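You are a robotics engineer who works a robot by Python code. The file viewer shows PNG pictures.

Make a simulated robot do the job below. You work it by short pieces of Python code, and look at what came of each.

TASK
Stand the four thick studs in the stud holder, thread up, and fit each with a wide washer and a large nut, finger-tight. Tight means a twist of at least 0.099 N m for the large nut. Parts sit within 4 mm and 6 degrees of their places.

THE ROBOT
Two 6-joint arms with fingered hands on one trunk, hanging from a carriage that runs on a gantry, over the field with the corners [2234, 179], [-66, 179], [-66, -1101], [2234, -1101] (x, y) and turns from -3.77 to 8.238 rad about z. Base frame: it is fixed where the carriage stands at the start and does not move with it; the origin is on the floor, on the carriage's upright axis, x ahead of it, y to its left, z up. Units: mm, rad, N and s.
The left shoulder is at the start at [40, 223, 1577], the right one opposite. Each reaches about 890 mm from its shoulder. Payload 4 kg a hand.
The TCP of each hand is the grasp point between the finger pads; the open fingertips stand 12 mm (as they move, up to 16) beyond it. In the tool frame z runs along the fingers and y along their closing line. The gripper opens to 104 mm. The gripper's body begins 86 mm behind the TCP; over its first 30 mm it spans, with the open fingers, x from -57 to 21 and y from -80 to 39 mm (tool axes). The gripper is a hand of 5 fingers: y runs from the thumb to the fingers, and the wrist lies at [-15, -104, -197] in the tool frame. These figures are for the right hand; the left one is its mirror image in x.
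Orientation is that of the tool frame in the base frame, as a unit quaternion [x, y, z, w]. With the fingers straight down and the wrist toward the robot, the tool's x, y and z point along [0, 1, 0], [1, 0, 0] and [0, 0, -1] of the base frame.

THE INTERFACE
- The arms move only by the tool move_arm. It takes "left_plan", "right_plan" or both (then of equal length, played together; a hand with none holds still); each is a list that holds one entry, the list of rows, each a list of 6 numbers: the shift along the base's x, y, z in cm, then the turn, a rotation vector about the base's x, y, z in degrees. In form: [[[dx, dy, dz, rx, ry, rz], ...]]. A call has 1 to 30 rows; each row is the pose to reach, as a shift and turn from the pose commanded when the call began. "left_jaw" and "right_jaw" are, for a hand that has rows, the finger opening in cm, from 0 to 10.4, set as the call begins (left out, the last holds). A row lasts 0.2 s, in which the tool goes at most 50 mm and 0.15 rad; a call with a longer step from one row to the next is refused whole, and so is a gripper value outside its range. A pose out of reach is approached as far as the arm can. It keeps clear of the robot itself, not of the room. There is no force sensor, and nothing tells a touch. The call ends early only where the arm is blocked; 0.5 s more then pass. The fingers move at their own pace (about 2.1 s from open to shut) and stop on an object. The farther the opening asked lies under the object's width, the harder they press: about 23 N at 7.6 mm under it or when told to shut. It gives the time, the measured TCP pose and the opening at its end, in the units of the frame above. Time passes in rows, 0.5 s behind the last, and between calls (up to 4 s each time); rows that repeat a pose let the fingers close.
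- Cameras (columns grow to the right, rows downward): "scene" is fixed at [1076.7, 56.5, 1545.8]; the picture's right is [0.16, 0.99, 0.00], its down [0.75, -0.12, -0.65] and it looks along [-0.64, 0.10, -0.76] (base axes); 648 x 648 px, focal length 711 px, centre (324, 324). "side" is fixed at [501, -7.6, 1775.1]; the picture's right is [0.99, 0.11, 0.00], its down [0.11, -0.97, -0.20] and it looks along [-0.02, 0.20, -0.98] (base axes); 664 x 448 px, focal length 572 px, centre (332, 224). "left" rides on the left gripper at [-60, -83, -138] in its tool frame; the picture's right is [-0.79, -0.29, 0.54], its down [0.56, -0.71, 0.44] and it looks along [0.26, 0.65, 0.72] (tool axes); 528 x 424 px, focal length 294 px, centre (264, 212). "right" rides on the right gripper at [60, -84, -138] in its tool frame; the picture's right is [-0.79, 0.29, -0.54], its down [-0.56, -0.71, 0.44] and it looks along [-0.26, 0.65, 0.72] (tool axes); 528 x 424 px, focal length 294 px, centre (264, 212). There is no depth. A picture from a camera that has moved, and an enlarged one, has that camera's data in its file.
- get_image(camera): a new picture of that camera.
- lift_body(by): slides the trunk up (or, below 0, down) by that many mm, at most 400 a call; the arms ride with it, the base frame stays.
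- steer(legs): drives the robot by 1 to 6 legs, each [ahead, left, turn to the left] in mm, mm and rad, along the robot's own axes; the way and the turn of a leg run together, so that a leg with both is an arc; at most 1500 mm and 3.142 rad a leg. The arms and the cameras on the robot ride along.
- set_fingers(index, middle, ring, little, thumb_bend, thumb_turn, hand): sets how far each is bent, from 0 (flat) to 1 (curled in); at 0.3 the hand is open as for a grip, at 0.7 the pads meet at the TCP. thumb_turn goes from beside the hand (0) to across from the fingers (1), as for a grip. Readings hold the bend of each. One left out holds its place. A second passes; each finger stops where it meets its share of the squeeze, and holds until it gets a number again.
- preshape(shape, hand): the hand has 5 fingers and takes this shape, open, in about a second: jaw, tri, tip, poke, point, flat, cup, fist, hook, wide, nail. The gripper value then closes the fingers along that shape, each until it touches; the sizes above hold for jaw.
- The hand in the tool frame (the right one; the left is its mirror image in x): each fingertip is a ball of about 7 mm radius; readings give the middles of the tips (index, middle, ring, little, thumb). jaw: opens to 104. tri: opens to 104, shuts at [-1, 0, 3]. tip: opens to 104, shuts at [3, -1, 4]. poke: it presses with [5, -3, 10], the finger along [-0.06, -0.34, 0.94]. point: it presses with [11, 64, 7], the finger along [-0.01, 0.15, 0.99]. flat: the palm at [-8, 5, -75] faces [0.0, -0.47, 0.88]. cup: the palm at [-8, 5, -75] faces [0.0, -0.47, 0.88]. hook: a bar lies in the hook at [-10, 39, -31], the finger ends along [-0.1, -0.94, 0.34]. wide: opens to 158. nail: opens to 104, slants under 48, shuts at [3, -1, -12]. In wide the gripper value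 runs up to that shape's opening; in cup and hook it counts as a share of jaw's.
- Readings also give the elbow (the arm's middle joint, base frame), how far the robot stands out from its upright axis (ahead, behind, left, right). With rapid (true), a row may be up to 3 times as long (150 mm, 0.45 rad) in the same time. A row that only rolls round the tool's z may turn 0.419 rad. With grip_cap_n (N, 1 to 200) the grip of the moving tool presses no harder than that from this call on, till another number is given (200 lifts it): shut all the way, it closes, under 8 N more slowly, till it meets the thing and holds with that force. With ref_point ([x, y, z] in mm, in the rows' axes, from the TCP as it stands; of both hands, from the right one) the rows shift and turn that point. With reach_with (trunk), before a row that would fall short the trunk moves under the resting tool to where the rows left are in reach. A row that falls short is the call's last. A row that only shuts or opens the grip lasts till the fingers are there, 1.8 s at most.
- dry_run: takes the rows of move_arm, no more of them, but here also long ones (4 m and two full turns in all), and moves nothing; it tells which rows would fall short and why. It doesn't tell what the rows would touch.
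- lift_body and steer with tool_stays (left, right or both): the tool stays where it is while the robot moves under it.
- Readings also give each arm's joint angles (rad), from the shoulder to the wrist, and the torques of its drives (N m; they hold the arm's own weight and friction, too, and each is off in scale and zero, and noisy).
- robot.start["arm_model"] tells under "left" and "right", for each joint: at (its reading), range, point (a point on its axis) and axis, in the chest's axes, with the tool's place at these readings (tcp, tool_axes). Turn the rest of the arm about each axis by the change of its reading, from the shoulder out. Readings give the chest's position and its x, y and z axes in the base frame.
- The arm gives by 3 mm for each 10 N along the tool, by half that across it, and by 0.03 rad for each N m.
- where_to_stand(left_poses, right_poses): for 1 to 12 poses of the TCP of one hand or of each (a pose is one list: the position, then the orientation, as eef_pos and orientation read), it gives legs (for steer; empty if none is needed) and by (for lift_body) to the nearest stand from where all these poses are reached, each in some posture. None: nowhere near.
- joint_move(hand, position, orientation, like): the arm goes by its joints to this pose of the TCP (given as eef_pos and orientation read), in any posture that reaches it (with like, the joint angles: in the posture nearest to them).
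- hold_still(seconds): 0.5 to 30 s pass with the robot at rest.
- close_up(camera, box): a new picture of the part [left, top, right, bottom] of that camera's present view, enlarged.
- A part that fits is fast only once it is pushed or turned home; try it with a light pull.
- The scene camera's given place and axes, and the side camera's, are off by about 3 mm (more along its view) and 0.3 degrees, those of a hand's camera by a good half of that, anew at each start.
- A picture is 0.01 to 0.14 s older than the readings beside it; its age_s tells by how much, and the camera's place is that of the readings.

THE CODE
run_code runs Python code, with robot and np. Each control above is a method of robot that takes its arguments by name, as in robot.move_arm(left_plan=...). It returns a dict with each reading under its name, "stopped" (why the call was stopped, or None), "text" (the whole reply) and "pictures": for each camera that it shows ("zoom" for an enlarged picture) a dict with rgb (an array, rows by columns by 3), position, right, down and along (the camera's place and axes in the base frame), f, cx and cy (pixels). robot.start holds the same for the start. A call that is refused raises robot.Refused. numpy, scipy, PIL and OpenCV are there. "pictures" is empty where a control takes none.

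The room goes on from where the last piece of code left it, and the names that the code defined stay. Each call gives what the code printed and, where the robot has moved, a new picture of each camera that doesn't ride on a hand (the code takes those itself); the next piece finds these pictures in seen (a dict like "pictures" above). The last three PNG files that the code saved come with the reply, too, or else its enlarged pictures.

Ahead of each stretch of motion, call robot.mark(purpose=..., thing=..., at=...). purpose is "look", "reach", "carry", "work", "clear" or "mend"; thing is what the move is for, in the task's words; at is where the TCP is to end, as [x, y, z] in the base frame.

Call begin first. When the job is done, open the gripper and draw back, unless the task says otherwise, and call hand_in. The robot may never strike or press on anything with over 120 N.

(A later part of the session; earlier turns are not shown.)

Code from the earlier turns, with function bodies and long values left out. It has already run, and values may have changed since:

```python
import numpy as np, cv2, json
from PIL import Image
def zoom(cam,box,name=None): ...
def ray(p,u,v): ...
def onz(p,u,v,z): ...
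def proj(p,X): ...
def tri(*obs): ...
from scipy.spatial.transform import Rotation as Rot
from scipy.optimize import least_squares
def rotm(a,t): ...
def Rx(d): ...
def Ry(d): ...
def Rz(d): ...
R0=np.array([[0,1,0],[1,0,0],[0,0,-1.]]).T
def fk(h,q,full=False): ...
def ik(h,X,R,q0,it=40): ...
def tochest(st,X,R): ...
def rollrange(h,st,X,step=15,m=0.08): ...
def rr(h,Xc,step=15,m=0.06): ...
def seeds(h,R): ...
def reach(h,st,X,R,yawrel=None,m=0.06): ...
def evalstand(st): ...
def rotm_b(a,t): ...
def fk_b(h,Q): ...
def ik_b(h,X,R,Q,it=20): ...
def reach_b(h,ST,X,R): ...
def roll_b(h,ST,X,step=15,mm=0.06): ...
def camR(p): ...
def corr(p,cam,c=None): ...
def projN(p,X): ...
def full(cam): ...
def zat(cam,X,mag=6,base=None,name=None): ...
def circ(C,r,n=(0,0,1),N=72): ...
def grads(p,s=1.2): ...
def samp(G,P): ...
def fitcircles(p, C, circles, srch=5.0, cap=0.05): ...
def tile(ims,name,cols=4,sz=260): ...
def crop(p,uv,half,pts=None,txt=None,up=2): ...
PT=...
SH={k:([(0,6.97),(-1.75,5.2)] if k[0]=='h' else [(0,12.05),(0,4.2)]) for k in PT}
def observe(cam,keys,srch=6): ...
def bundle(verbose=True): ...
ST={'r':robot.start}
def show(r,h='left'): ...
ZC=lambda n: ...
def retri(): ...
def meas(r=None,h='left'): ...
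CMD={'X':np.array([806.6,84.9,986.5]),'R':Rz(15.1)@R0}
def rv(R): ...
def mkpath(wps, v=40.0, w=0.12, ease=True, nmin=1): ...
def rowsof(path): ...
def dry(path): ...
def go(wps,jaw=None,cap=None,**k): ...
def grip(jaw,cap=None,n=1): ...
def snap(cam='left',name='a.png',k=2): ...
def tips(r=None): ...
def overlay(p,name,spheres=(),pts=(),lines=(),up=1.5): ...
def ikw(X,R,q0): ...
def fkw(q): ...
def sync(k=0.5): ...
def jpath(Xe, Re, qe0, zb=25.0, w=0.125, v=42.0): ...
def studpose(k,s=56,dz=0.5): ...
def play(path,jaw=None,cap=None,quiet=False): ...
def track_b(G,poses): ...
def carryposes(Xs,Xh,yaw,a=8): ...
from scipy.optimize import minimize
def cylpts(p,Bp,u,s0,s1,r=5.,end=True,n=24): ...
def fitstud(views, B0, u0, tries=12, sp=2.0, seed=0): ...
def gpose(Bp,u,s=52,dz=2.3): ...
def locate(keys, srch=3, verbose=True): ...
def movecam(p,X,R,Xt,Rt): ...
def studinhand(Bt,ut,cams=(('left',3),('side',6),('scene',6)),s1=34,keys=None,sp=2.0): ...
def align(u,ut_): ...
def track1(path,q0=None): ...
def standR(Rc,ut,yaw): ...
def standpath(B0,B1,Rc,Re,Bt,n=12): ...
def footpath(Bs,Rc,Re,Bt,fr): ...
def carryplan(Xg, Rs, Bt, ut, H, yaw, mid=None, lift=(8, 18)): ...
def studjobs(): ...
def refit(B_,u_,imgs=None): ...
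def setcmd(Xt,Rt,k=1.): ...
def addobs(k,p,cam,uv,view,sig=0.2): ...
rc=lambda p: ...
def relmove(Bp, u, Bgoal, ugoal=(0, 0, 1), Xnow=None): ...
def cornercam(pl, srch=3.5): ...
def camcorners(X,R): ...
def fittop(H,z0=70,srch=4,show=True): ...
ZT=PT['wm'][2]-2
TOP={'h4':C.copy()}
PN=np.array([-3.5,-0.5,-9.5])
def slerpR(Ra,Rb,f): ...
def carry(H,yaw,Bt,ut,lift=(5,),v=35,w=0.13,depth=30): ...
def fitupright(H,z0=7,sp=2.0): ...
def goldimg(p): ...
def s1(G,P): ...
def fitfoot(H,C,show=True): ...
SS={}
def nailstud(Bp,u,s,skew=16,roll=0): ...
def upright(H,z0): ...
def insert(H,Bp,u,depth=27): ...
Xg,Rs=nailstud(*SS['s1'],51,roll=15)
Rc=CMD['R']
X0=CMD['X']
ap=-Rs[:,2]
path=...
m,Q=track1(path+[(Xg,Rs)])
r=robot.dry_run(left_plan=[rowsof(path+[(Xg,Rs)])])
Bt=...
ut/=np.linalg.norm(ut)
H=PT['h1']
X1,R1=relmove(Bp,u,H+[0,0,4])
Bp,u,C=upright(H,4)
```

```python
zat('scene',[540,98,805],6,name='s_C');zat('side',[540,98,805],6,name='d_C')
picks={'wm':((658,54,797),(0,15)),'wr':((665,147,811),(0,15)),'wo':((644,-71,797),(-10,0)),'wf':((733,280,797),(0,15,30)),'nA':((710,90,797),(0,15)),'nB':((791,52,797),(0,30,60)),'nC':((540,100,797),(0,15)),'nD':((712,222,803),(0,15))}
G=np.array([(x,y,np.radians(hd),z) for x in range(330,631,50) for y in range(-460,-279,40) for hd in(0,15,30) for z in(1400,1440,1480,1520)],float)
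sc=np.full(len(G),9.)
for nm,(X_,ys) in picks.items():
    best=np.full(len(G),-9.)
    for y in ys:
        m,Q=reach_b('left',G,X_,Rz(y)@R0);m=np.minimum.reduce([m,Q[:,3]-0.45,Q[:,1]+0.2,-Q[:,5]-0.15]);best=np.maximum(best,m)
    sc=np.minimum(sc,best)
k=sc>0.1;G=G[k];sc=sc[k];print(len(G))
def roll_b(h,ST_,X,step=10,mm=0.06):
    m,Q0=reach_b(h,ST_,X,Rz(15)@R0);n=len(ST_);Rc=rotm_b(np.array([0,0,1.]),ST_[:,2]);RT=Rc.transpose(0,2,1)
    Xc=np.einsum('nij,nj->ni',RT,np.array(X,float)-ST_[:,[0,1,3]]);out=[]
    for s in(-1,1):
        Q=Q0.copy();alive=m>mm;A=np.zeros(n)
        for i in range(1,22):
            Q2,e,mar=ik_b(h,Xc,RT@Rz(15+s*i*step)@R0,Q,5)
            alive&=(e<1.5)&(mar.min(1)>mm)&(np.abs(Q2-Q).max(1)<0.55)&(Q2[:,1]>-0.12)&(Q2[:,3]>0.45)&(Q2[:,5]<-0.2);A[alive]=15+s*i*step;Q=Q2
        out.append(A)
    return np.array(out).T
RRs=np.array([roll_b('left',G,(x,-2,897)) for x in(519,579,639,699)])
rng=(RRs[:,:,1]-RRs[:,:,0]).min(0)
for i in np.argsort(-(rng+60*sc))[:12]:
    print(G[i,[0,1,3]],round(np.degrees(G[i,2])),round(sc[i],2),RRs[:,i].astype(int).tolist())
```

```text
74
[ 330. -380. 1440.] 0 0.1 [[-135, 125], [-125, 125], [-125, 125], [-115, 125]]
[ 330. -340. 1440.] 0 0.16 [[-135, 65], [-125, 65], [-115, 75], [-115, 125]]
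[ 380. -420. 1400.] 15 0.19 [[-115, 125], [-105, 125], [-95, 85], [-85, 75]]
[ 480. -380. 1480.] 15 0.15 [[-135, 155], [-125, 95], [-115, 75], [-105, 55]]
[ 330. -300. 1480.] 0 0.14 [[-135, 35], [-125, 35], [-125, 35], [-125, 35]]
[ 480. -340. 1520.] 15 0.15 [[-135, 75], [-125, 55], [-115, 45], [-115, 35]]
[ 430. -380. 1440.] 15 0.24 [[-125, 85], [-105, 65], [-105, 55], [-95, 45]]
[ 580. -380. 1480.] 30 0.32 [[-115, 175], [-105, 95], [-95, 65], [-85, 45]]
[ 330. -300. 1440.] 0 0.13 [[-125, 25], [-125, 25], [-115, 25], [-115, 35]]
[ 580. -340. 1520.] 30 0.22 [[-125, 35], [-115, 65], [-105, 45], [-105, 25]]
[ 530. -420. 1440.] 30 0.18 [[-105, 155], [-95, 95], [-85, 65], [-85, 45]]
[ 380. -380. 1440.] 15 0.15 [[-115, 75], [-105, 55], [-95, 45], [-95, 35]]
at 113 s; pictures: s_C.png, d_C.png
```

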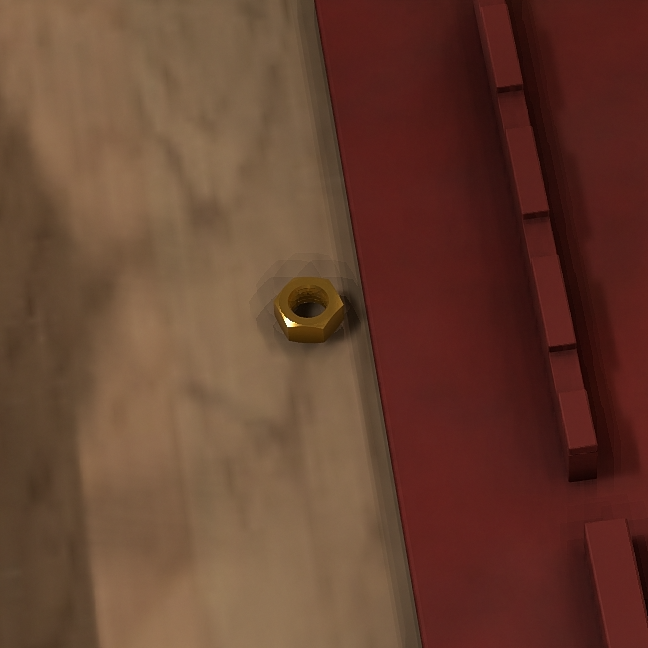

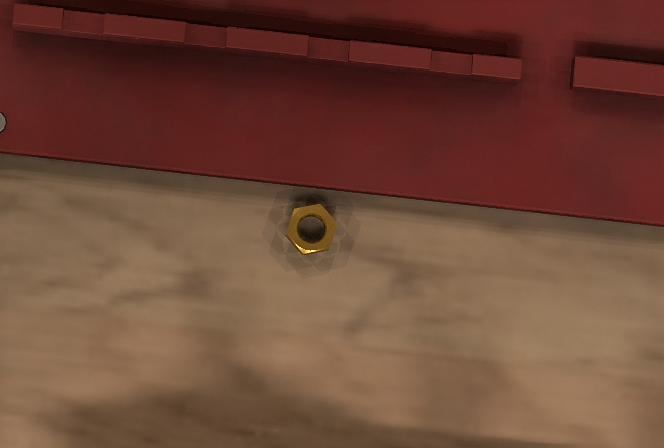

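```python
G=np.array([(x,y,np.radians(hd),z) for x in range(270,451,30) for y in range(-420,-339,20) for hd in(-8,0,8) for z in(1420,1440,1460,1480)],float)
SC={}
for nm,(X_,ys) in picks.items():
    best=np.full(len(G),-9.)
    for y in ys:
        m,Q=reach_b('left',G,X_,Rz(y)@R0);m=np.minimum.reduce([m,Q[:,3]-0.45,Q[:,1]+0.2,-Q[:,5]-0.15]);best=np.maximum(best,m)
    SC[nm]=best
sc=np.min(list(SC.values()),0);k=sc>0.1;G=G[k];sc=sc[k];wh=np.array(list(SC))[np.argmin(list(SC.values()),0)][k];print(len(G))
RRs=np.array([roll_b('left',G,(x,-2,897)) for x in(519,579,639,699)])
rng=(RRs[:,:,1]-RRs[:,:,0]).min(0)
for i in np.argsort(-(rng+80*sc))[:10]:
    print(G[i,[0,1,3]],round(np.degrees(G[i,2])),round(sc[i],2),wh[i],RRs[:,i].astype(int).tolist())
```

```text
61
[ 330. -360. 1460.] 0 0.1 nC [[-135, 135], [-125, 125], [-125, 125], [-115, 135]]
[ 300. -360. 1440.] 0 0.17 wf [[-135, 125], [-125, 125], [-115, 125], [-115, 125]]
[ 270. -340. 1440.] -8 0.16 nC [[-145, 115], [-135, 115], [-125, 115], [-125, 115]]
[ 390. -400. 1440.] 8 0.14 nC [[-135, 135], [-125, 135], [-115, 135], [-105, 135]]
[ 330. -360. 1440.] 0 0.13 nC [[-135, 125], [-125, 125], [-115, 125], [-115, 125]]
[ 270. -360. 1440.] -8 0.12 nC [[-145, 115], [-135, 115], [-125, 115], [-125, 125]]
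[ 300. -360. 1420.] 0 0.24 nC [[-135, 125], [-125, 115], [-115, 115], [-105, 125]]
[ 330. -380. 1440.] 0 0.1 nC [[-135, 125], [-125, 125], [-125, 125], [-115, 125]]
[ 270. -340. 1420.] -8 0.21 nC [[-145, 115], [-135, 115], [-125, 105], [-115, 115]]
[ 300. -380. 1420.] 0 0.2 nC [[-135, 125], [-125, 115], [-115, 115], [-105, 125]]
at 113 s; pictures: none, as the robot has not moved
```

```python
play([(CMD['X']+[0,-12,4],CMD['R']),(CMD['X']+[0,-22,10],CMD['R'])])
robot.mark(purpose='reach',thing='wide washer',at=[658,54,797])
r=robot.lift_body(by=138);show(r)
th=-0.269;V=np.array([[np.sin(th)/th,-(1-np.cos(th))/th],[(1-np.cos(th))/th,np.sin(th)/th]])
d=(Rz(-np.degrees(0.269))@np.array([305-266.7,-368+498.8,0]))[:2];v=np.linalg.solve(V,d)
r=robot.steer(legs=[[float(v[0]),float(v[1]),float(th)]]);show(r);print(r['robot x, y, heading'],r['chest position'],r['chest axes'])
a=r['chest axes'][0];st=np.array([(r['chest position'][0]+r['robot x, y, heading'][0])/2,(r['chest position'][1]+r['robot x, y, heading'][1])/2,np.arctan2(a[1],a[0]),r['chest position'][2]]);print(st)
CMD['X'],CMD['R']=meas();print(fkw(np.array(r['left_joint angles']))[0]-CMD['X'])
PW=np.array([-3.6,-0.5,0.])     # middle between the tips
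def flatpose(C,yaw,zs,clear=0.):
    # yaw of the tool; nails (2.7 mm behind the TCP) 'clear' over the surface zs
    R=Rz(yaw)@R0;X=np.array(C,float)-R@PW;X[2]=zs-2.7+clear;return X,R
Xg,Rs=flatpose(PT['wm'],10,ZT);print(Xg)
path=mkpath([(np.array([662,50,960.]),slerpR(CMD['R'],Rs,0.85)),(Xg+[0,0,110],Rs),(Xg+[0,0,22],Rs)],v=40)
m,Q=track1(path+[(Xg,Rs)]);print(len(path),m);print(np.array([x for x,R in path]).T);print([int(camcorners(x,R)[:,2].min()) for x,R in path])
dry(path)
```

```text
t 113.4 pos [519.5 -17.7 871.8] err [ 0.9 -1.7 -1.8] rot err [0.04, 0.07, 0.1] w 20.6 J [-0.421, 0.133, 0.0, 1.557, -2.082, -0.881, 0.974] chest z 1296.9
t 115.6 stop None pos [520.4, -18.6, 1011.0] q [0.43, 0.567, 0.561, -0.424] w 20.6 J [-0.421, 0.133, 0.0, 1.566, -2.077, -0.878, 0.965]
t 117.2 stop None pos [676.2, 29.7, 1009.9] q [0.5, 0.505, 0.612, -0.347] w 20.6 J [-0.421, 0.133, 0.0, 1.567, -2.077, -0.878, 0.965]
[309.1, -369.2, 0.0] [307.1, -368.9, 1432.2] [[1.0, 0.0038, 0.0002], [-0.0038, 1.0, 0.0002], [-0.0002, -0.0002, 1.0]]
[ 308.1 -369.     0.  1432.2]
[1.6 0.7 1.7]
[657.8  53.9 796.8]
17 0.2835732721497093
[[ 675.5  674.3  673.1  671.9  670.6  669.4  668.2  667.   665.8  664.5  663.3  662.1  660.1  658.   657.8  657.8  657.8]
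 [  30.7   32.4   34.1   35.9   37.6   39.4   41.1   42.9   44.6   46.4   48.1   49.8   51.7   53.7   53.9   53.9   53.9]
 [1007.5 1003.3  999.   994.7  990.4  986.1  981.8  977.5  973.2  969.   964.7  960.4  936.4  910.5  874.1  836.   818.8]]
[910, 925, 940, 957, 974, 989, 1002, 1014, 1027, 1038, 1049, 1059, 1048, 1034, 999, 961, 944]
DRY every row is in reach
left fingertips at the last pose, as now bent (base frame): [[675.0, 50.0, 832.0], [652.0, 64.0, 868.0], [646.0, 79.0, 875.0], [641.0, 94.0, 882.0], [640.0, 51.0, 833.0]]
at 117 s; pictures: scene, side
```

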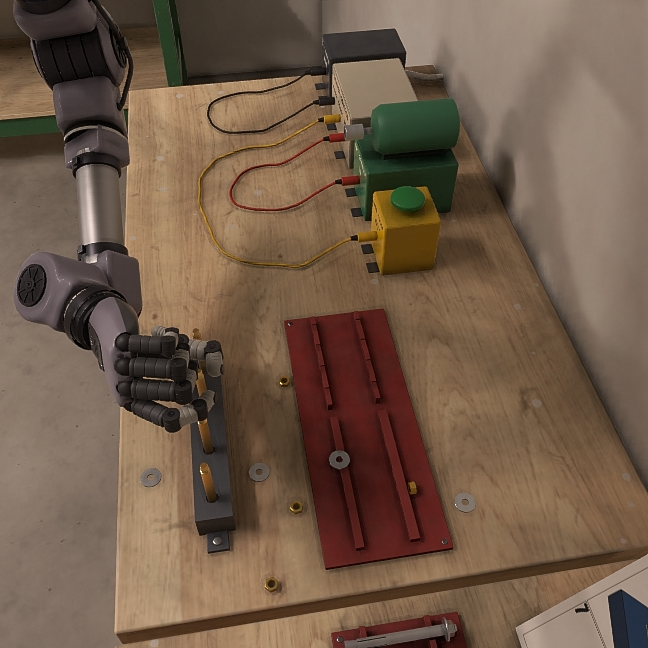

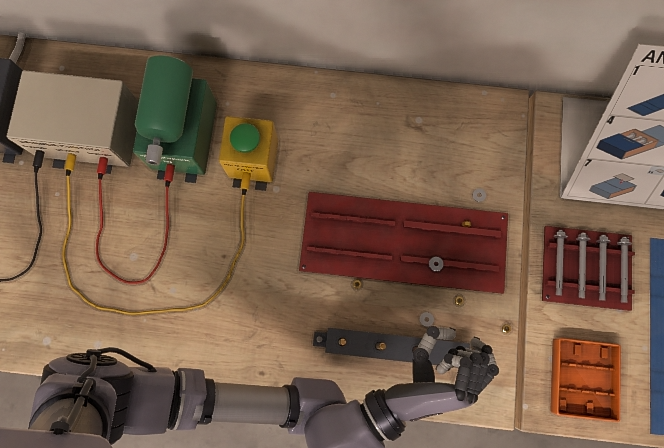

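```python
play(path,jaw=34,cap=5);print(ST['r']['left_fingertips'])
for i in range(1,5):
    PT['t%d'%i]=TOP['h%d'%i].copy();SH['t%d'%i]=[(0,3.05)]
Xt,Rt,o=locate(['wm','wo','wr']);print(Xt-CMD['X'],np.degrees(rv(Rt@CMD['R'].T)))
snap()
```

```text
t 121.0 pos [656.5  55.5 819.3] err [-1.3  1.6  0.5] rot err [0.16, 0.01, -0.18] w 35.3 J [-0.368, 0.394, 0.0, 1.639, 0.185, -0.635, 0.316] chest z 1432.2
[[-7.4, 24.1, -11.4], [9.9, -3.7, -47.5], [25.6, -8.0, -54.5], [42.3, -10.5, -62.4], [-0.2, -24.8, -12.4]]
located with ['wm'] shift [ 1.2 -0.1  0.4] turn [-0.0, -0.01, 0.0] cost 1.6
[-0.   1.5  0.9] [ 0.2  0.  -0.2]
at 121 s; pictures: scene, side, a.png
```

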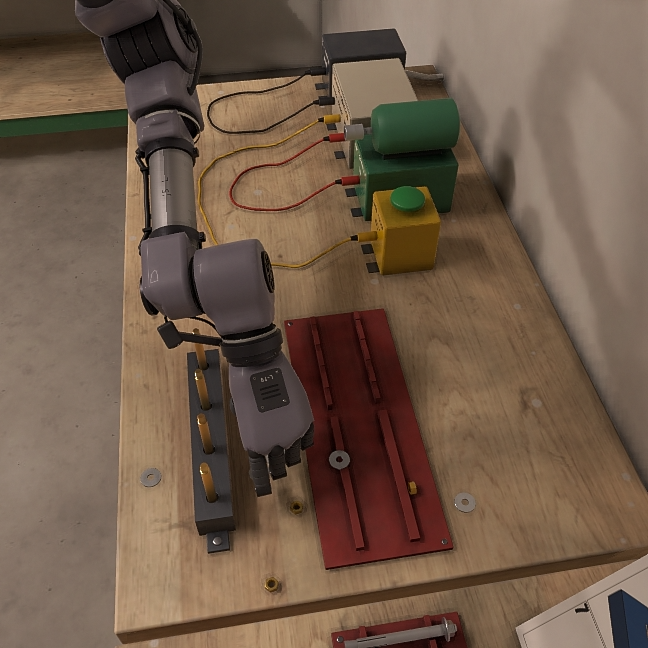

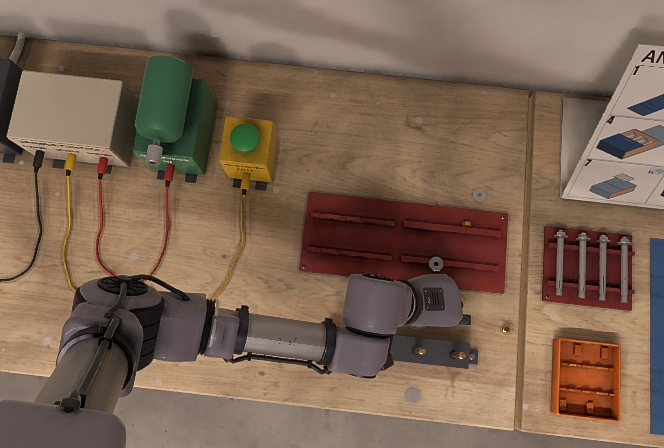

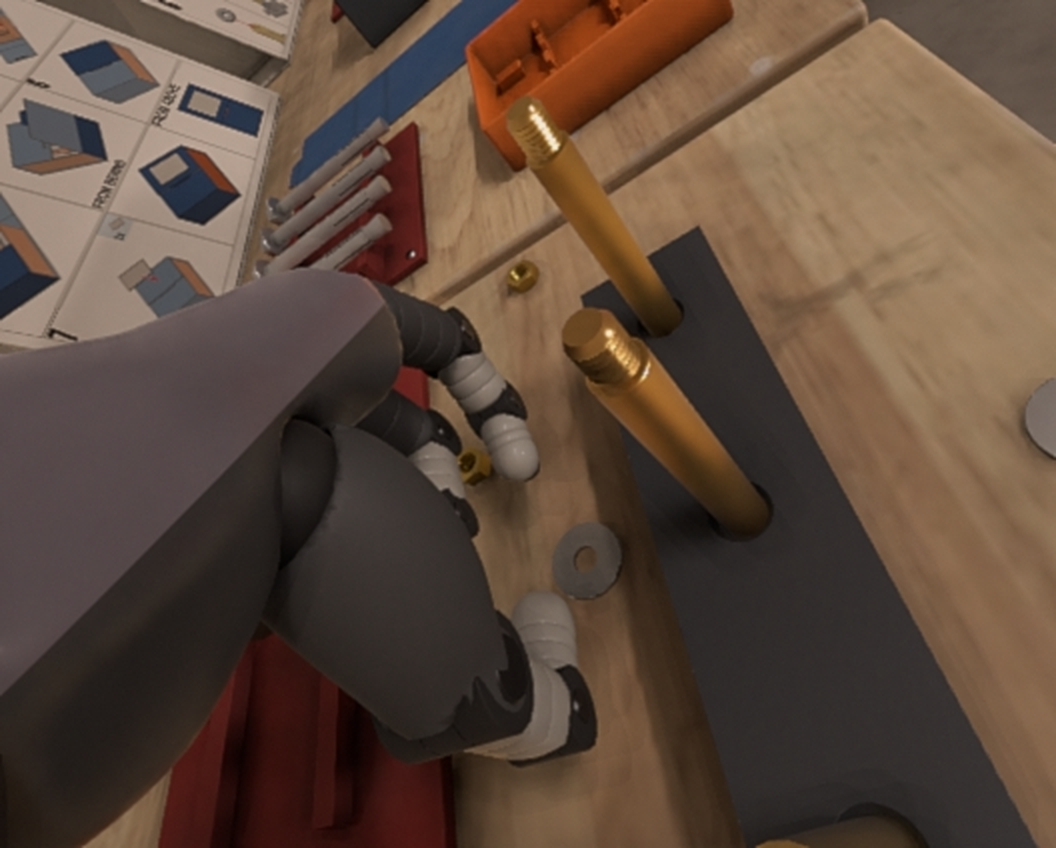

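```python
o1,i1=observe('scene',['t2','t3','t4'],1.0);o2,i2=observe('side',['t3','t4'],1.0);o3,i3=observe('left',['t3','t4','wm'],2.5)
tile(i1+i2+i3,'a.png')
for x in o1+o2+o3:
    p=corr(x['p'],x['cam']);print(x['cam'],x['k'],round(x['sc'],2),(proj(p,PT[x['k']])-x['uv'])*((PT[x['k']]-p['position'])@p['along'])/p['f'])
```

```text
scene t2 0.95 [0. 0.]
scene t3 0.9 [ 0. -0.]
scene t4 0.74 [-0.1  0. ]
side t3 0.73 [-0.4  0.1]
side t4 0.69 [-0.2  0.1]
left t3 0.89 [-0.4 -1.5]
left t4 0.77 [1.2 2.8]
left wm 0.79 [-0.4 -1.3]
at 121 s; pictures: a.png
```

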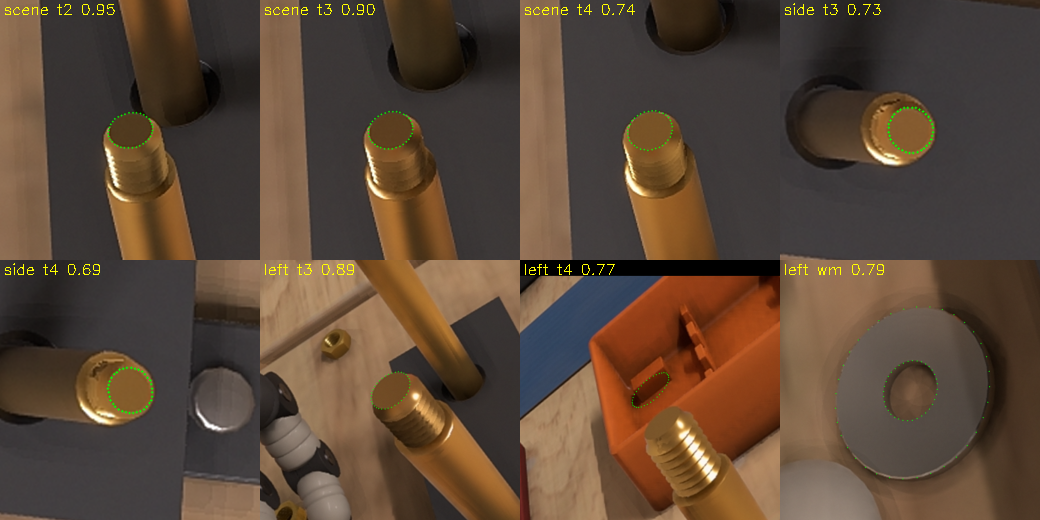

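```python
Xt,Rt,o=locate(['wm','t3'],2.5);setcmd(Xt,Rt,0.9)
play([(Xg+[0,0,d],Rs) for d in(12,5,1,-1.5)])
Xt,Rt,o=locate(['wm','t3'],2.5);print('true - goal',Xt-Xg,'washer in tool',Rt.T@(PT['wm']-Xt),ST['r']['left_fingertips'])
zat('left',PT['wm'],3,name='b');Image.open('b.png').resize((1056,848),Image.LANCZOS).save('b.png')
```

```text
located with ['wm', 't3'] shift [ 1.  -0.3  1. ] turn [0.01, 0.03, 0.02] cost 2.1
t 122.2 pos [657.9  53.5 795.1] err [ 0.1 -0.4 -0.2] rot err [-0.25, 0.06, 0.14] w 35.3 J [-0.33, 0.356, 0.0, 1.541, 0.187, -0.581, 0.276] chest z 1432.1
located with ['wm', 't3'] shift [ 1.1 -2.  -0.4] turn [-0.01, -0.01, -0.01] cost 4.3
true - goal [ 1.2 -2.4 -2.1] washer in tool [-1.  -1.3 -6.8] [[-7.4, 24.1, -11.4], [9.9, -3.7, -47.5], [25.6, -8.0, -54.5], [42.3, -10.5, -62.4], [-0.2, -24.8, -12.4]]
at 122 s; pictures: scene, side, b.png
```

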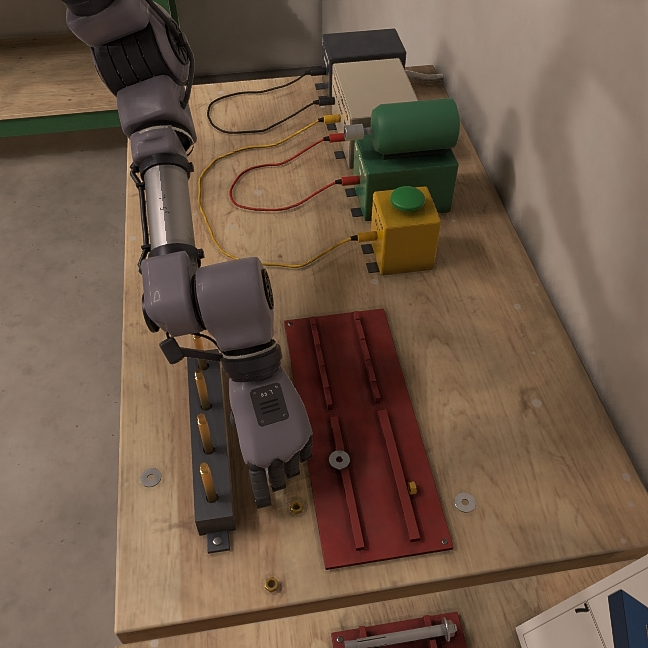

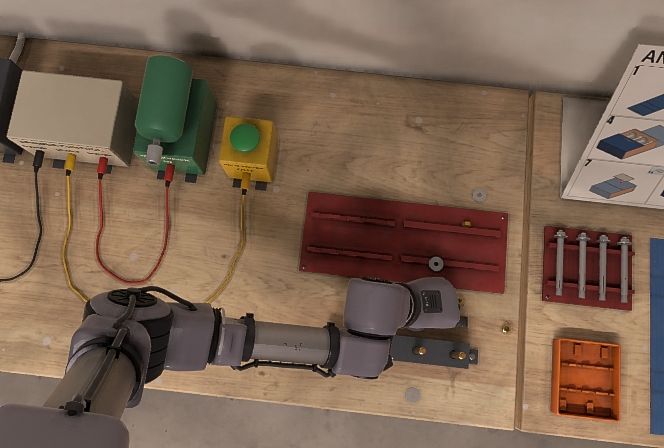

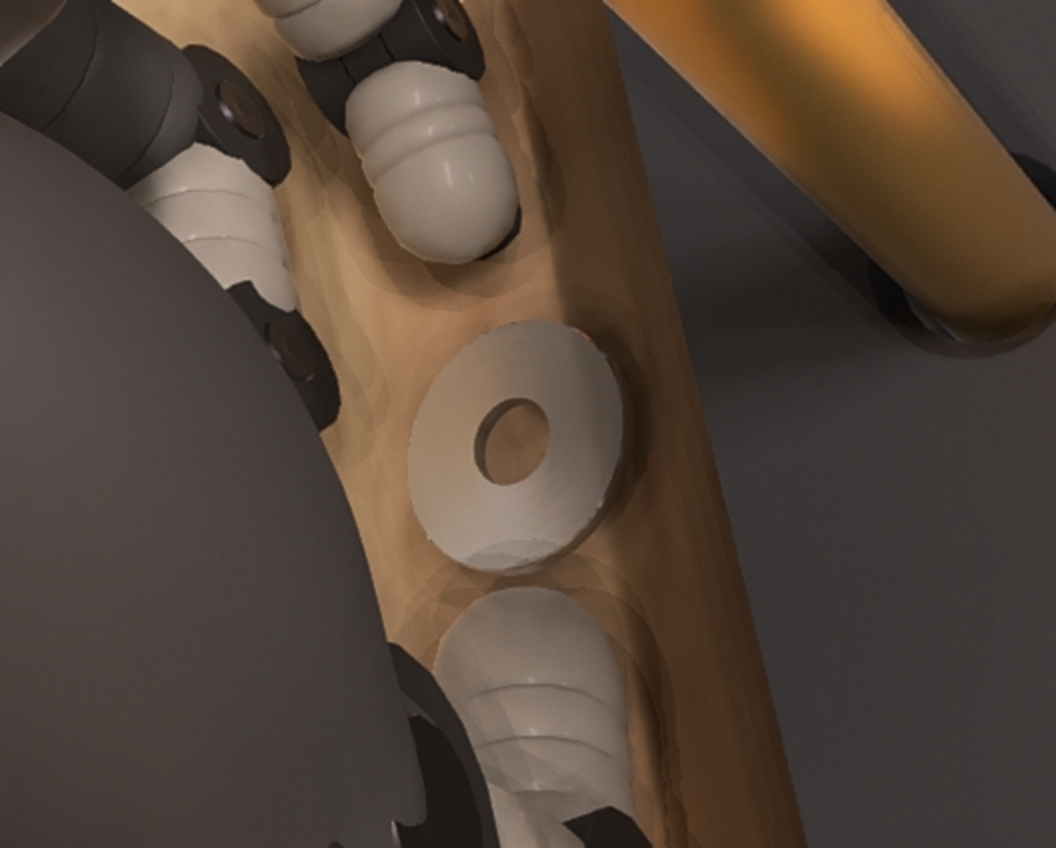

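```python
tq0=np.array(ST['r']['left_joint torques'])
play([(CMD['X']+[-0.8,2.6,0.5],Rs),(CMD['X']+[-0.8,2.6,-2],Rs)])
Xt,Rt,o=locate(['wm','t3'],2.5);print('true - goal',Xt-Xg,'washer in tool',Rt.T@(PT['wm']-Xt),ST['r']['left_fingertips'])
np.set_printoptions(precision=2);print(tq0,np.array(ST['r']['left_joint torques']));np.set_printoptions(precision=1)
zat('left',PT['wm'],3,name='b');Image.open('b.png').resize((1056,848),Image.LANCZOS).save('b.png')
```

```text
t 123.0 pos [657.3  57.4 794.5] err [0.3 0.9 1.2] rot err [-0.25, 0.06, 0.14] w 35.6 J [-0.33, 0.365, 0.0, 1.534, 0.199, -0.574, 0.272] chest z 1432.2
located with ['wm', 't3'] shift [0.4 0.4 0.9] turn [-0.04, 0.01, 0.0] cost 1.1
true - goal [-0.1  3.9 -1.5] washer in tool [-7.5 -1.1 -6.1] [[-8.0, 22.4, -12.5], [9.9, -3.7, -47.5], [25.6, -8.0, -54.5], [42.3, -10.5, -62.4], [-0.2, -24.8, -12.4]]
[ 2.99  8.11  0.77  6.35 -0.91  0.6   0.2 ] [ 2.42  8.15  0.74  5.23 -0.59  0.46  0.06]
at 123 s; pictures: scene, side, b.png
```

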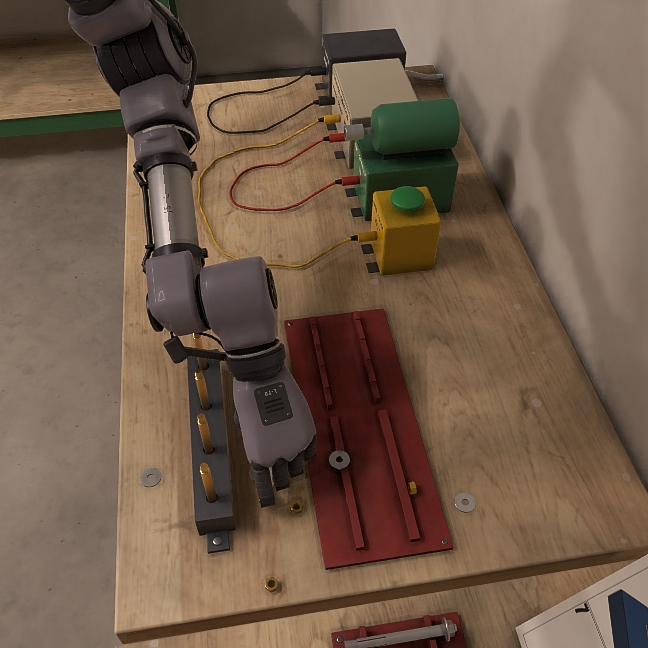

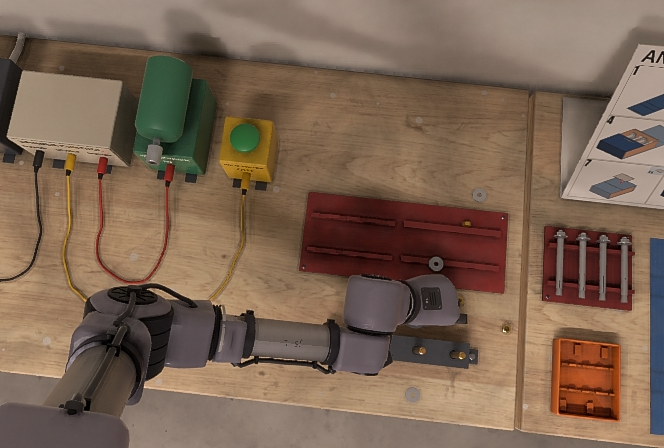

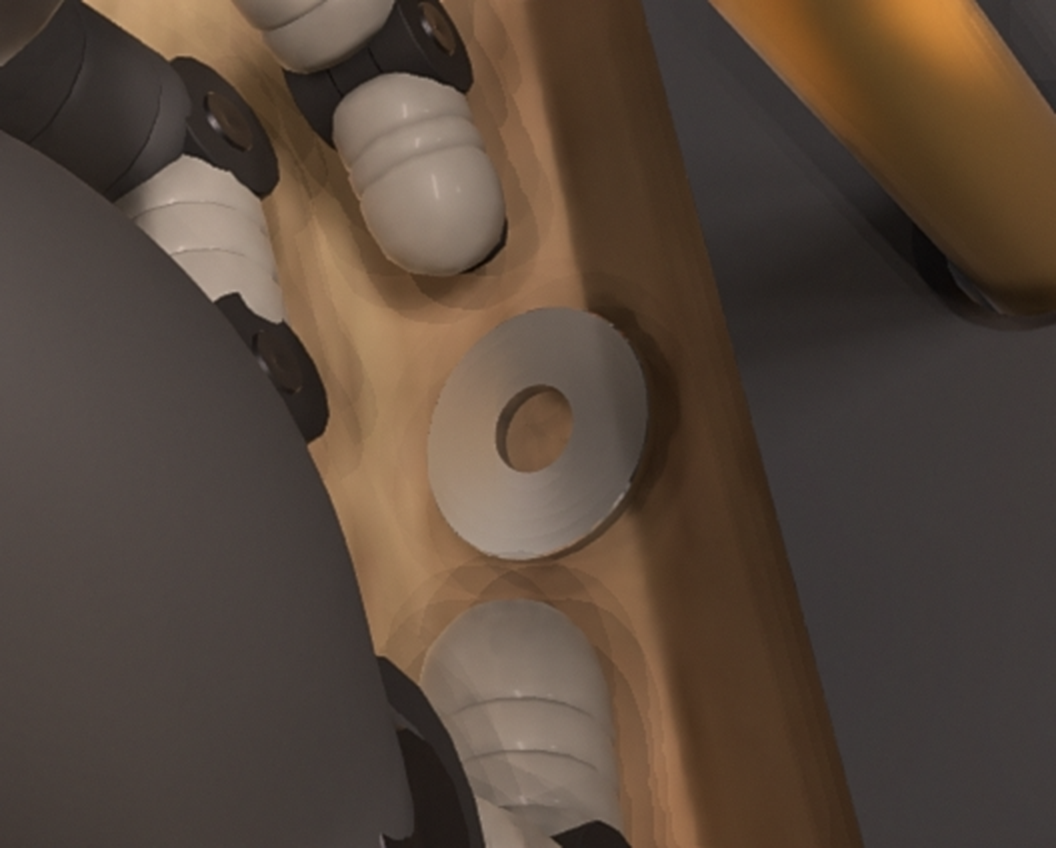

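```python
def toolcam(p):
    # the hand picture with its camera in tool axes (fixed mount, free of reading noise)
    q=dict(p);q['position']=MOUNT[0].copy();q['right'],q['down'],q['along']=MOUNT[1].T;return q
ms=[]
X,R=meas();p=full('left');ms.append((R.T@(p['position']-X),R.T@camR(p)))
p0=robot.start['pictures']['left'];X0_,R0_=meas(robot.start);p=corr(p0,'left');ms.append((R0_.T@(p['position']-X0_),R0_.T@camR(p)))
np.set_printoptions(precision=3)
for m_ in ms: print(m_[0],m_[1].T.ravel())
np.set_printoptions(precision=1)
MOUNT=(np.mean([m_[0] for m_ in ms],0),Rot.from_matrix([m_[1] for m_ in ms]).mean().as_matrix())
def fitring(views,C,n,circles,tilt=True,srch=4.,mask=None,fixz=None,name=None):
    # circles: (height along n, radius); least squares on edge points, all views together
    C=np.array(C,float);n=np.array(n,float)/np.linalg.norm(n);n0=n.copy();a=np.cross(n,[0.3,0.9,0.1]);a/=np.linalg.norm(a);b=np.cross(n,a);NP=96
    th=np.linspace(0,2*np.pi,NP,endpoint=False)
    def model(x):
        nn=n0+a*x[3]/12+b*x[4]/12;nn/=np.linalg.norm(nn);aa=a-nn*(a@nn);aa/=np.linalg.norm(aa);bb=np.cross(nn,aa)
        return np.vstack([C+x[:3]+nn*dz+r*(np.cos(th)[:,None]*aa+np.sin(th)[:,None]*bb) for dz,r in circles]),nn
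    def pn(p,Q):
        P=projN(p,Q).reshape(len(circles),NP,2);t=np.roll(P,-1,1)-np.roll(P,1,1);t/=np.linalg.norm(t,axis=2)[...,None];return P.reshape(-1,2),np.stack([t[...,1],-t[...,0]],-1).reshape(-1,2)
    ppm=[p['f']/((C-p['position'])@p['along']) for p in views];G1=[grads(p,max(1,0.35*k)) for p,k in zip(views,ppm)];G2=[grads(p,1.0) for p in views]
    def score(x):
        Q,_=model(x);s=0
        for p,(gx,gy),k in zip(views,G1,ppm):
            P,N=pn(p,Q);s+=np.tanh(np.linalg.norm(samp(gx,P)*N[:,0:1]+samp(gy,P)*N[:,1:2],axis=-1)*max(1,0.35*k)/0.1).mean()
        return s/len(views)
    rng=np.random.default_rng(1);sg=np.r_[[srch/2]*3,[1.2*tilt]*2]
    if fixz is not None: sg[2]=0
    cand=sorted([np.zeros(5)]+[rng.normal(0,1,5)*sg for _ in range(500)],key=lambda x:-score(x))[:5];fr=[i for i in range(5) if sg[i]>0]
    def ex(y): x=np.zeros(5);x[fr]=y;return x
    rs=[minimize(lambda y:-score(ex(y)),x[fr],method='Nelder-Mead',options=dict(initial_simplex=np.vstack([x[fr],x[fr]+0.7*np.eye(len(fr))]),xatol=0.03,fatol=1e-3)) for x in cand]
    bs=min(rs,key=lambda r:r.fun);x=ex(bs.x)
    for rad in(0.5,0.3,0.25):
        Q,_=model(x);E=[]
        for p,(gx,gy),k in zip(views,G2,ppm):
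            P,N=pn(p,Q);d=np.linspace(-1,1,21)*max(1.5,rad*k);S_=P[:,None]+d[None,:,None]*N[:,None]
            e=np.linalg.norm(samp(gx,S_)*N[:,None,0:1]+samp(gy,S_)*N[:,None,1:2],axis=-1);j=e.argmax(1);ok=(j>0)&(j<20)&(e.max(1)>0.025)
            if mask is not None: ok&=mask(Q,p)
            E.append((P+d[j][:,None]*N,N,ok,k))
        def res(y):
            xx=ex(y);Q,_=model(xx)
            return np.concatenate([((projN(p,Q)-Pe)*N).sum(1)[ok]/k/0.08 for p,(Pe,N,ok,k) in zip(views,E)]+[xx[3:]/3,xx[:3]/8])
        s=least_squares(res,x[fr],loss='cauchy');x=ex(s.x)
    Q,nn=model(x);r_=res(s.x)[:-5]
    if name: tile([crop(p,proj(p,C+x[:3]),k*(circles[0][1]+9),projN(p,Q)[::3],up=3) for p,k in zip(views,ppm)],name,cols=len(views),sz=480)
    return C+x[:3],nn,float((np.abs(r_)<1.5).sum()/(len(Q)*len(views)))
WS=[(0,12.0),(0,4.2)]
def handpic(Pt,mag=4):
    X,R=meas();return toolcam(zat('left',X+R@np.array(Pt,float),mag))
pw=handpic([-5,-1,-6])
Cw,nw,q=fitring([pw],[-5,-1,-6],[0,0,-1],WS,name='a.png');print(Cw,nw*100,q)
Cw,nw,q=fitring([pw],[-5,-1,-6],[0,0,-1],WS,tilt=False);print(Cw,nw*100,q)
```

```text
[ -62.025  -83.27  -137.679] [-0.787 -0.285  0.547  0.559 -0.705  0.437  0.261  0.65   0.714]
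[ -61.231  -82.498 -139.577] [-0.789 -0.285  0.545  0.557 -0.707  0.437  0.261  0.648  0.716]
[-6.5 -0.1 -5.7] [   1.    -0.2 -100. ] 0.859375
[-6.4  0.1 -5.4] [   0.    0. -100.] 0.828125
at 123 s; pictures: a.png
```

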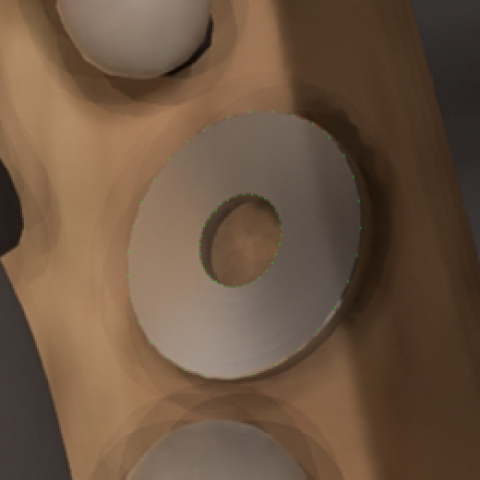

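```python
def toolfrom(p):
    Rt=camR(p)@MOUNT[1].T;return p['position']-Rt@MOUNT[0],Rt
def locate(keys,srch=2.5,verbose=True):
    # true tool pose from the hand camera's view of known marks, with the picture's own pose as a weak prior
    o,ims=observe('left',keys,srch);o=[x for x in o if x['sc']>0.72]
    X,R=toolfrom(corr(o[0]['p'],'left') if o else full('left'))
    if not o: return X,R,o
    def res(x):
        r=[x[:3]/0.7,x[3:]/0.35];Xn=X+x[:3];Rn=Rot.from_rotvec(x[3:]/200).as_matrix()@R
        for ob in o:
            p=movecam(corr(ob['p'],'left'),X,R,Xn,Rn);r.append((proj(p,PT[ob['k']])-ob['uv'])*((PT[ob['k']]-p['position'])@p['along'])/p['f']/0.12)
        return np.concatenate(r)
    s=least_squares(res,np.zeros(6),loss='cauchy',f_scale=3.)
    if verbose: print('located with',[x['k'] for x in o],'shift',s.x[:3],'cost',round(s.cost,1))
    return X+s.x[:3],Rot.from_rotvec(s.x[3:]/200).as_matrix()@R,o
play([(CMD['X']+Rs@[-2.4,0,0],Rs)])
Cw,nw,q=fitring([handpic([-4,-1,-6])],[-4,0,-5.6],[0,0,-1],WS,tilt=False);print(Cw,q)
pa=zat('left',meas()[0]+Rs@[-4,0,-6],3)
grip(0,cap=5);print(ST['r']['left_fingertips'])
pb=zat('left',meas()[0]+Rs@[-4,0,-6],3)
robot.mark(purpose='carry',thing='wide washer',at=[699,-2,896])
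play([(CMD['X']+[0,0,8],Rs),(CMD['X']+[0,0,16],Rs)]);print(ST['r']['left_fingertips'])
pc=zat('left',meas()[0]+Rs@[-4,0,-6],3)
Image.fromarray(np.hstack([pa['rgb'],pb['rgb'],pc['rgb']])).save('b.png')
Cw,nw,q=fitring([handpic([-4,-1,-6])],[-4,0,-7],[0,0,-1],WS,name='a.png');print(Cw,nw*100,q)
```

```text
t 123.7 pos [657.5  56.5 795. ] err [0.1 2.3 1.7] rot err [-0.09, 0.07, -0.02] w 34.2 J [-0.328, 0.36, 0.0, 1.538, 0.192, -0.578, 0.274] chest z 1431.4
[-5.1 -0.2 -4.8] 0.8541666666666666
t 124.4 pos [659.1  55.8 793.3] err [ 1.7  1.6 -0. ] rot err [-0.16, -0.01, 0.14] w 23.3 J [-0.328, 0.36, 0.0, 1.536, 0.192, -0.576, 0.272] chest z 1431.3
[[-6.5, 15.2, -11.9], [9.9, -3.7, -47.5], [25.6, -8.0, -54.5], [42.3, -10.5, -62.4], [-1.3, -19.9, -12.8]]
t 125.4 pos [658.9  53.2 809.7] err [ 1.5 -1.   0.4] rot err [-0.09, 0.07, 0.14] w 15.8 J [-0.349, 0.377, 0.0, 1.597, 0.187, -0.616, 0.302] chest z 1431.3
[[-7.2, 13.4, -11.7], [9.6, -2.0, -53.4], [25.3, -7.4, -61.5], [41.4, -10.6, -65.9], [-0.2, -20.5, -13.7]]
[-4.1 -3.2 -5.4] [   1.1   -0.4 -100. ] 0.6458333333333334
at 125 s; pictures: scene, side, b.png, a.png
```

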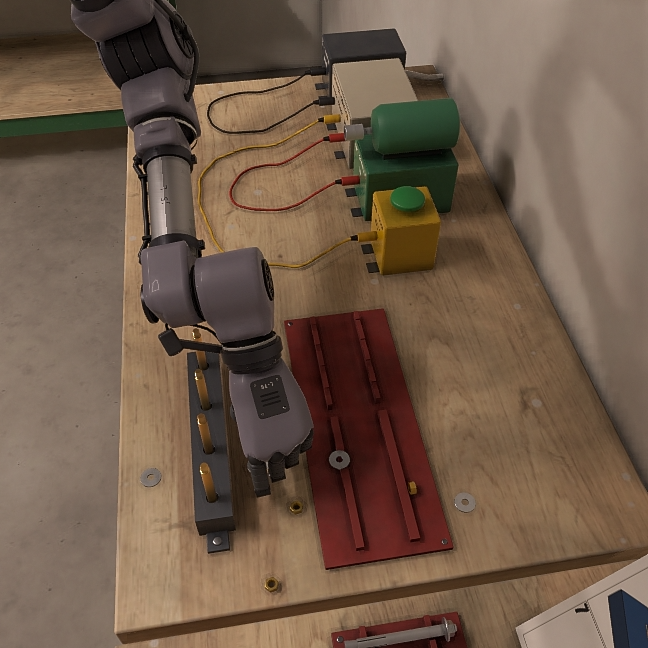

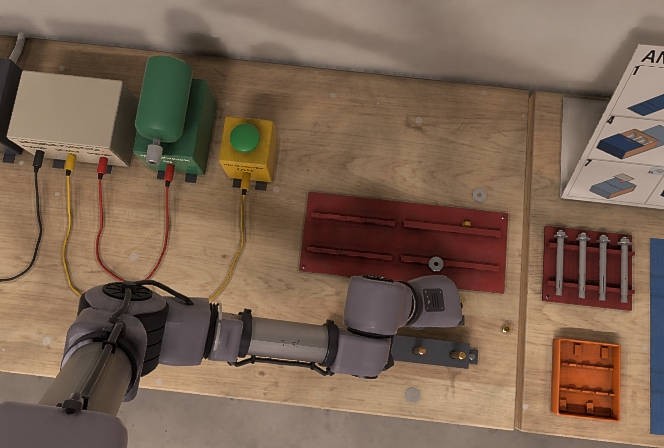

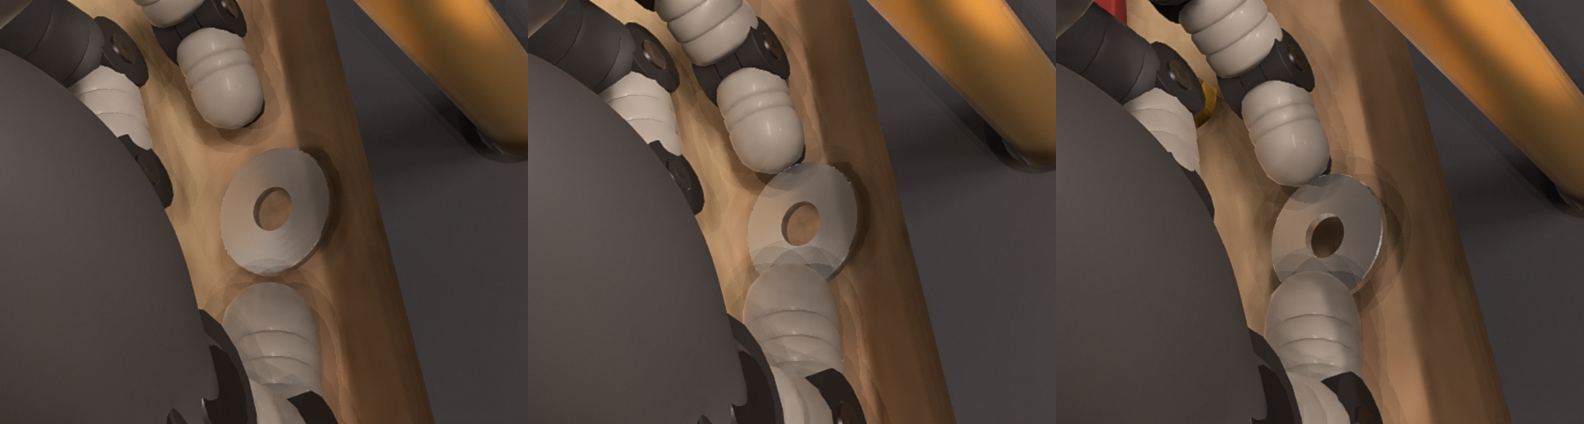

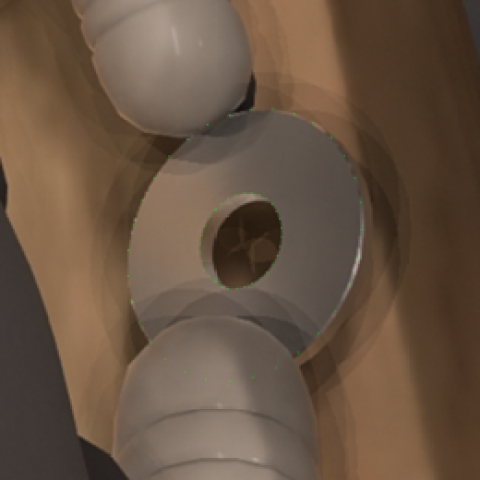

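```python
import inspect
print(PW, MOUNT)
for c in ['scene','side','left']:
    Image.fromarray(full(c)['rgb']).save('f_'+c+'.png')
```

```text
[-3.6 -0.5  0. ] (array([ -61.6,  -82.9, -138.6]), array([[-0.8,  0.6,  0.3],
       [-0.3, -0.7,  0.6],
       [ 0.5,  0.4,  0.7]]))
at 125 s; pictures: f_scene.png, f_side.png, f_left.png
```

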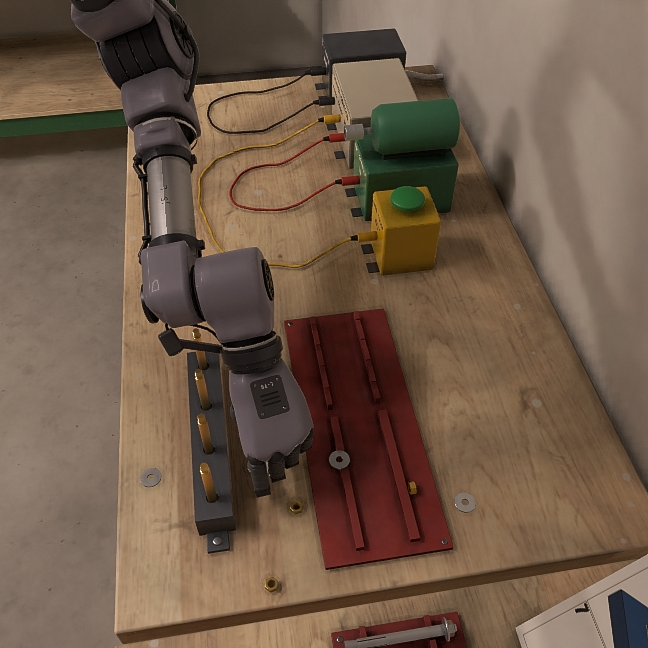

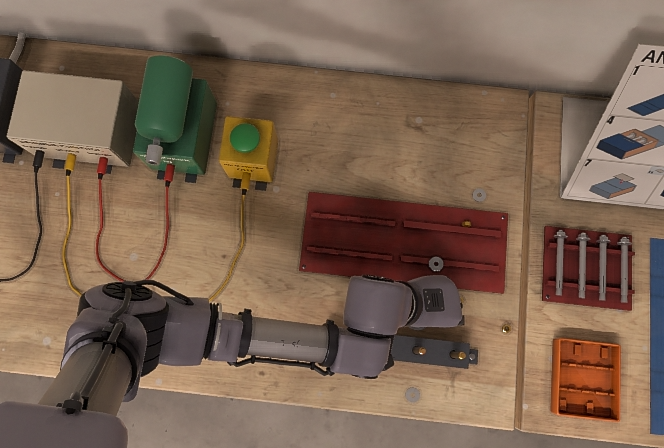

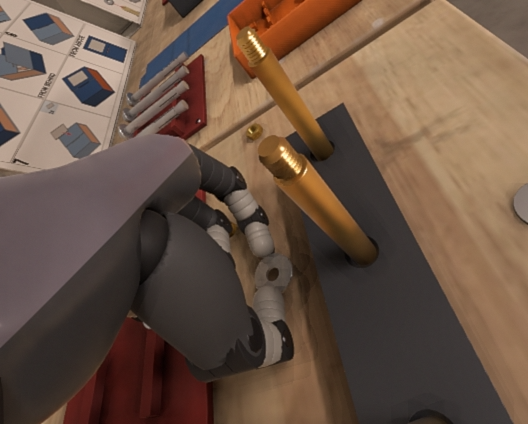

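```python
WH=np.array([-4.1,-3.2,-5.4])
def overstud(T,inh,yaw,h):
    # pose that puts the in-hand point inh (tool) h over the stud top T
    R=Rz(yaw)@R0;return np.array(T)+[0,0,h]-R@inh,R
Xh,Rh=overstud(PT['t4'],WH,60,10)
print(Xh)
path=mkpath([((659,53,885),Rz(16)@R0),((676,30,921),Rz(40)@R0),(Xh,Rh)],v=40,w=0.12)
print(len(path),track1(path)[0]);dry(path)
robot.mark(purpose='carry',thing='wide washer',at=[float(a) for a in overstud(PT['t4'],WH,60,-6)[0]])
r=play(path)
```

```text
[697.6   1.9 910.5]
10 0.23609790773589187
DRY every row is in reach
left fingertips at the last pose, as now bent (base frame): [[710.0, 9.0, 922.0], [688.0, 4.0, 964.0], [672.0, 8.0, 972.0], [656.0, 14.0, 977.0], [688.0, -16.0, 923.0]]
t 128.0 pos [698.3   2.9 911.2] err [0.7 1.  0.7] rot err [-0.2, -0.3, 0.2] w 15.8 J [-0.148, 0.037, 0.0, 1.778, -0.532, -1.314, 1.115] chest z 1431.3
at 128 s; pictures: scene, side
```

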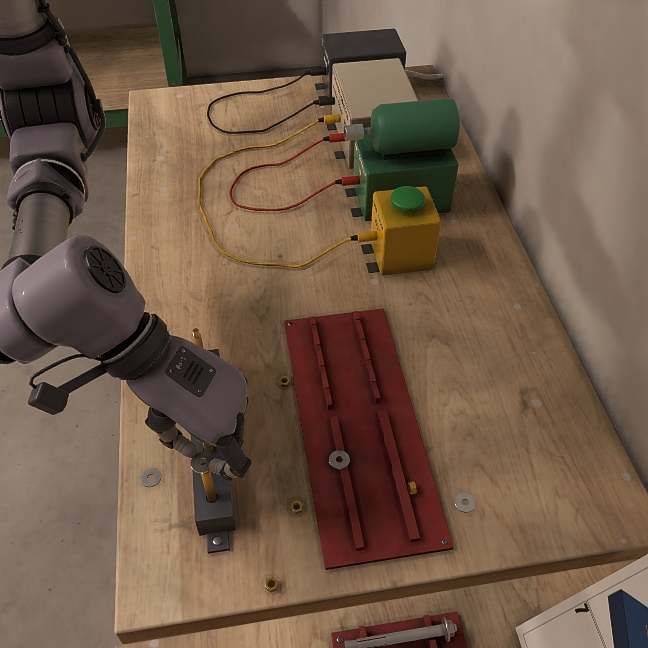

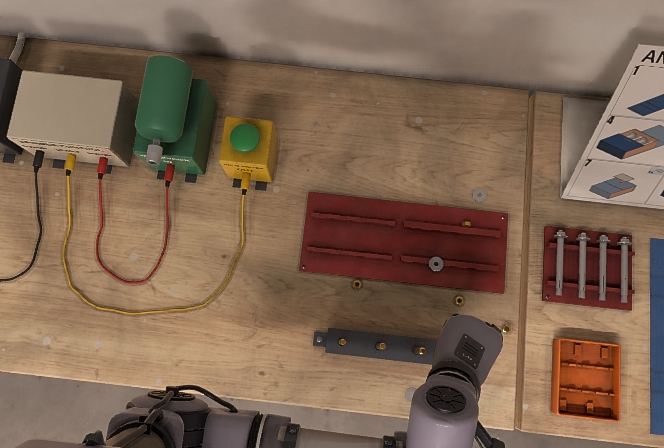

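```python
ph=handpic(WH+[0,0,5],5);Image.fromarray(ph['rgb']).save('hp.png')
ps=zat('scene',PT['t4']+[0,0,4],6,name='s_t4')
Image.fromarray(full('left')['rgb']).save('f_left.png')
Xt,Rt,o=locate(['h4','wo','t3','h3'])
print(Xt,np.degrees(rv(Rt@CMD['R'].T)),[(x['k'],round(x['sc'],2)) for x in o])
print('washer by locate',Xt+Rt@WH)
```

```text
[699.3   2.6 911.8] [-0.2 -0.3  0.2] []
washer by locate [701.3  -2.2 917.2]
at 128 s; pictures: hp.png, s_t4.png, f_left.png
```

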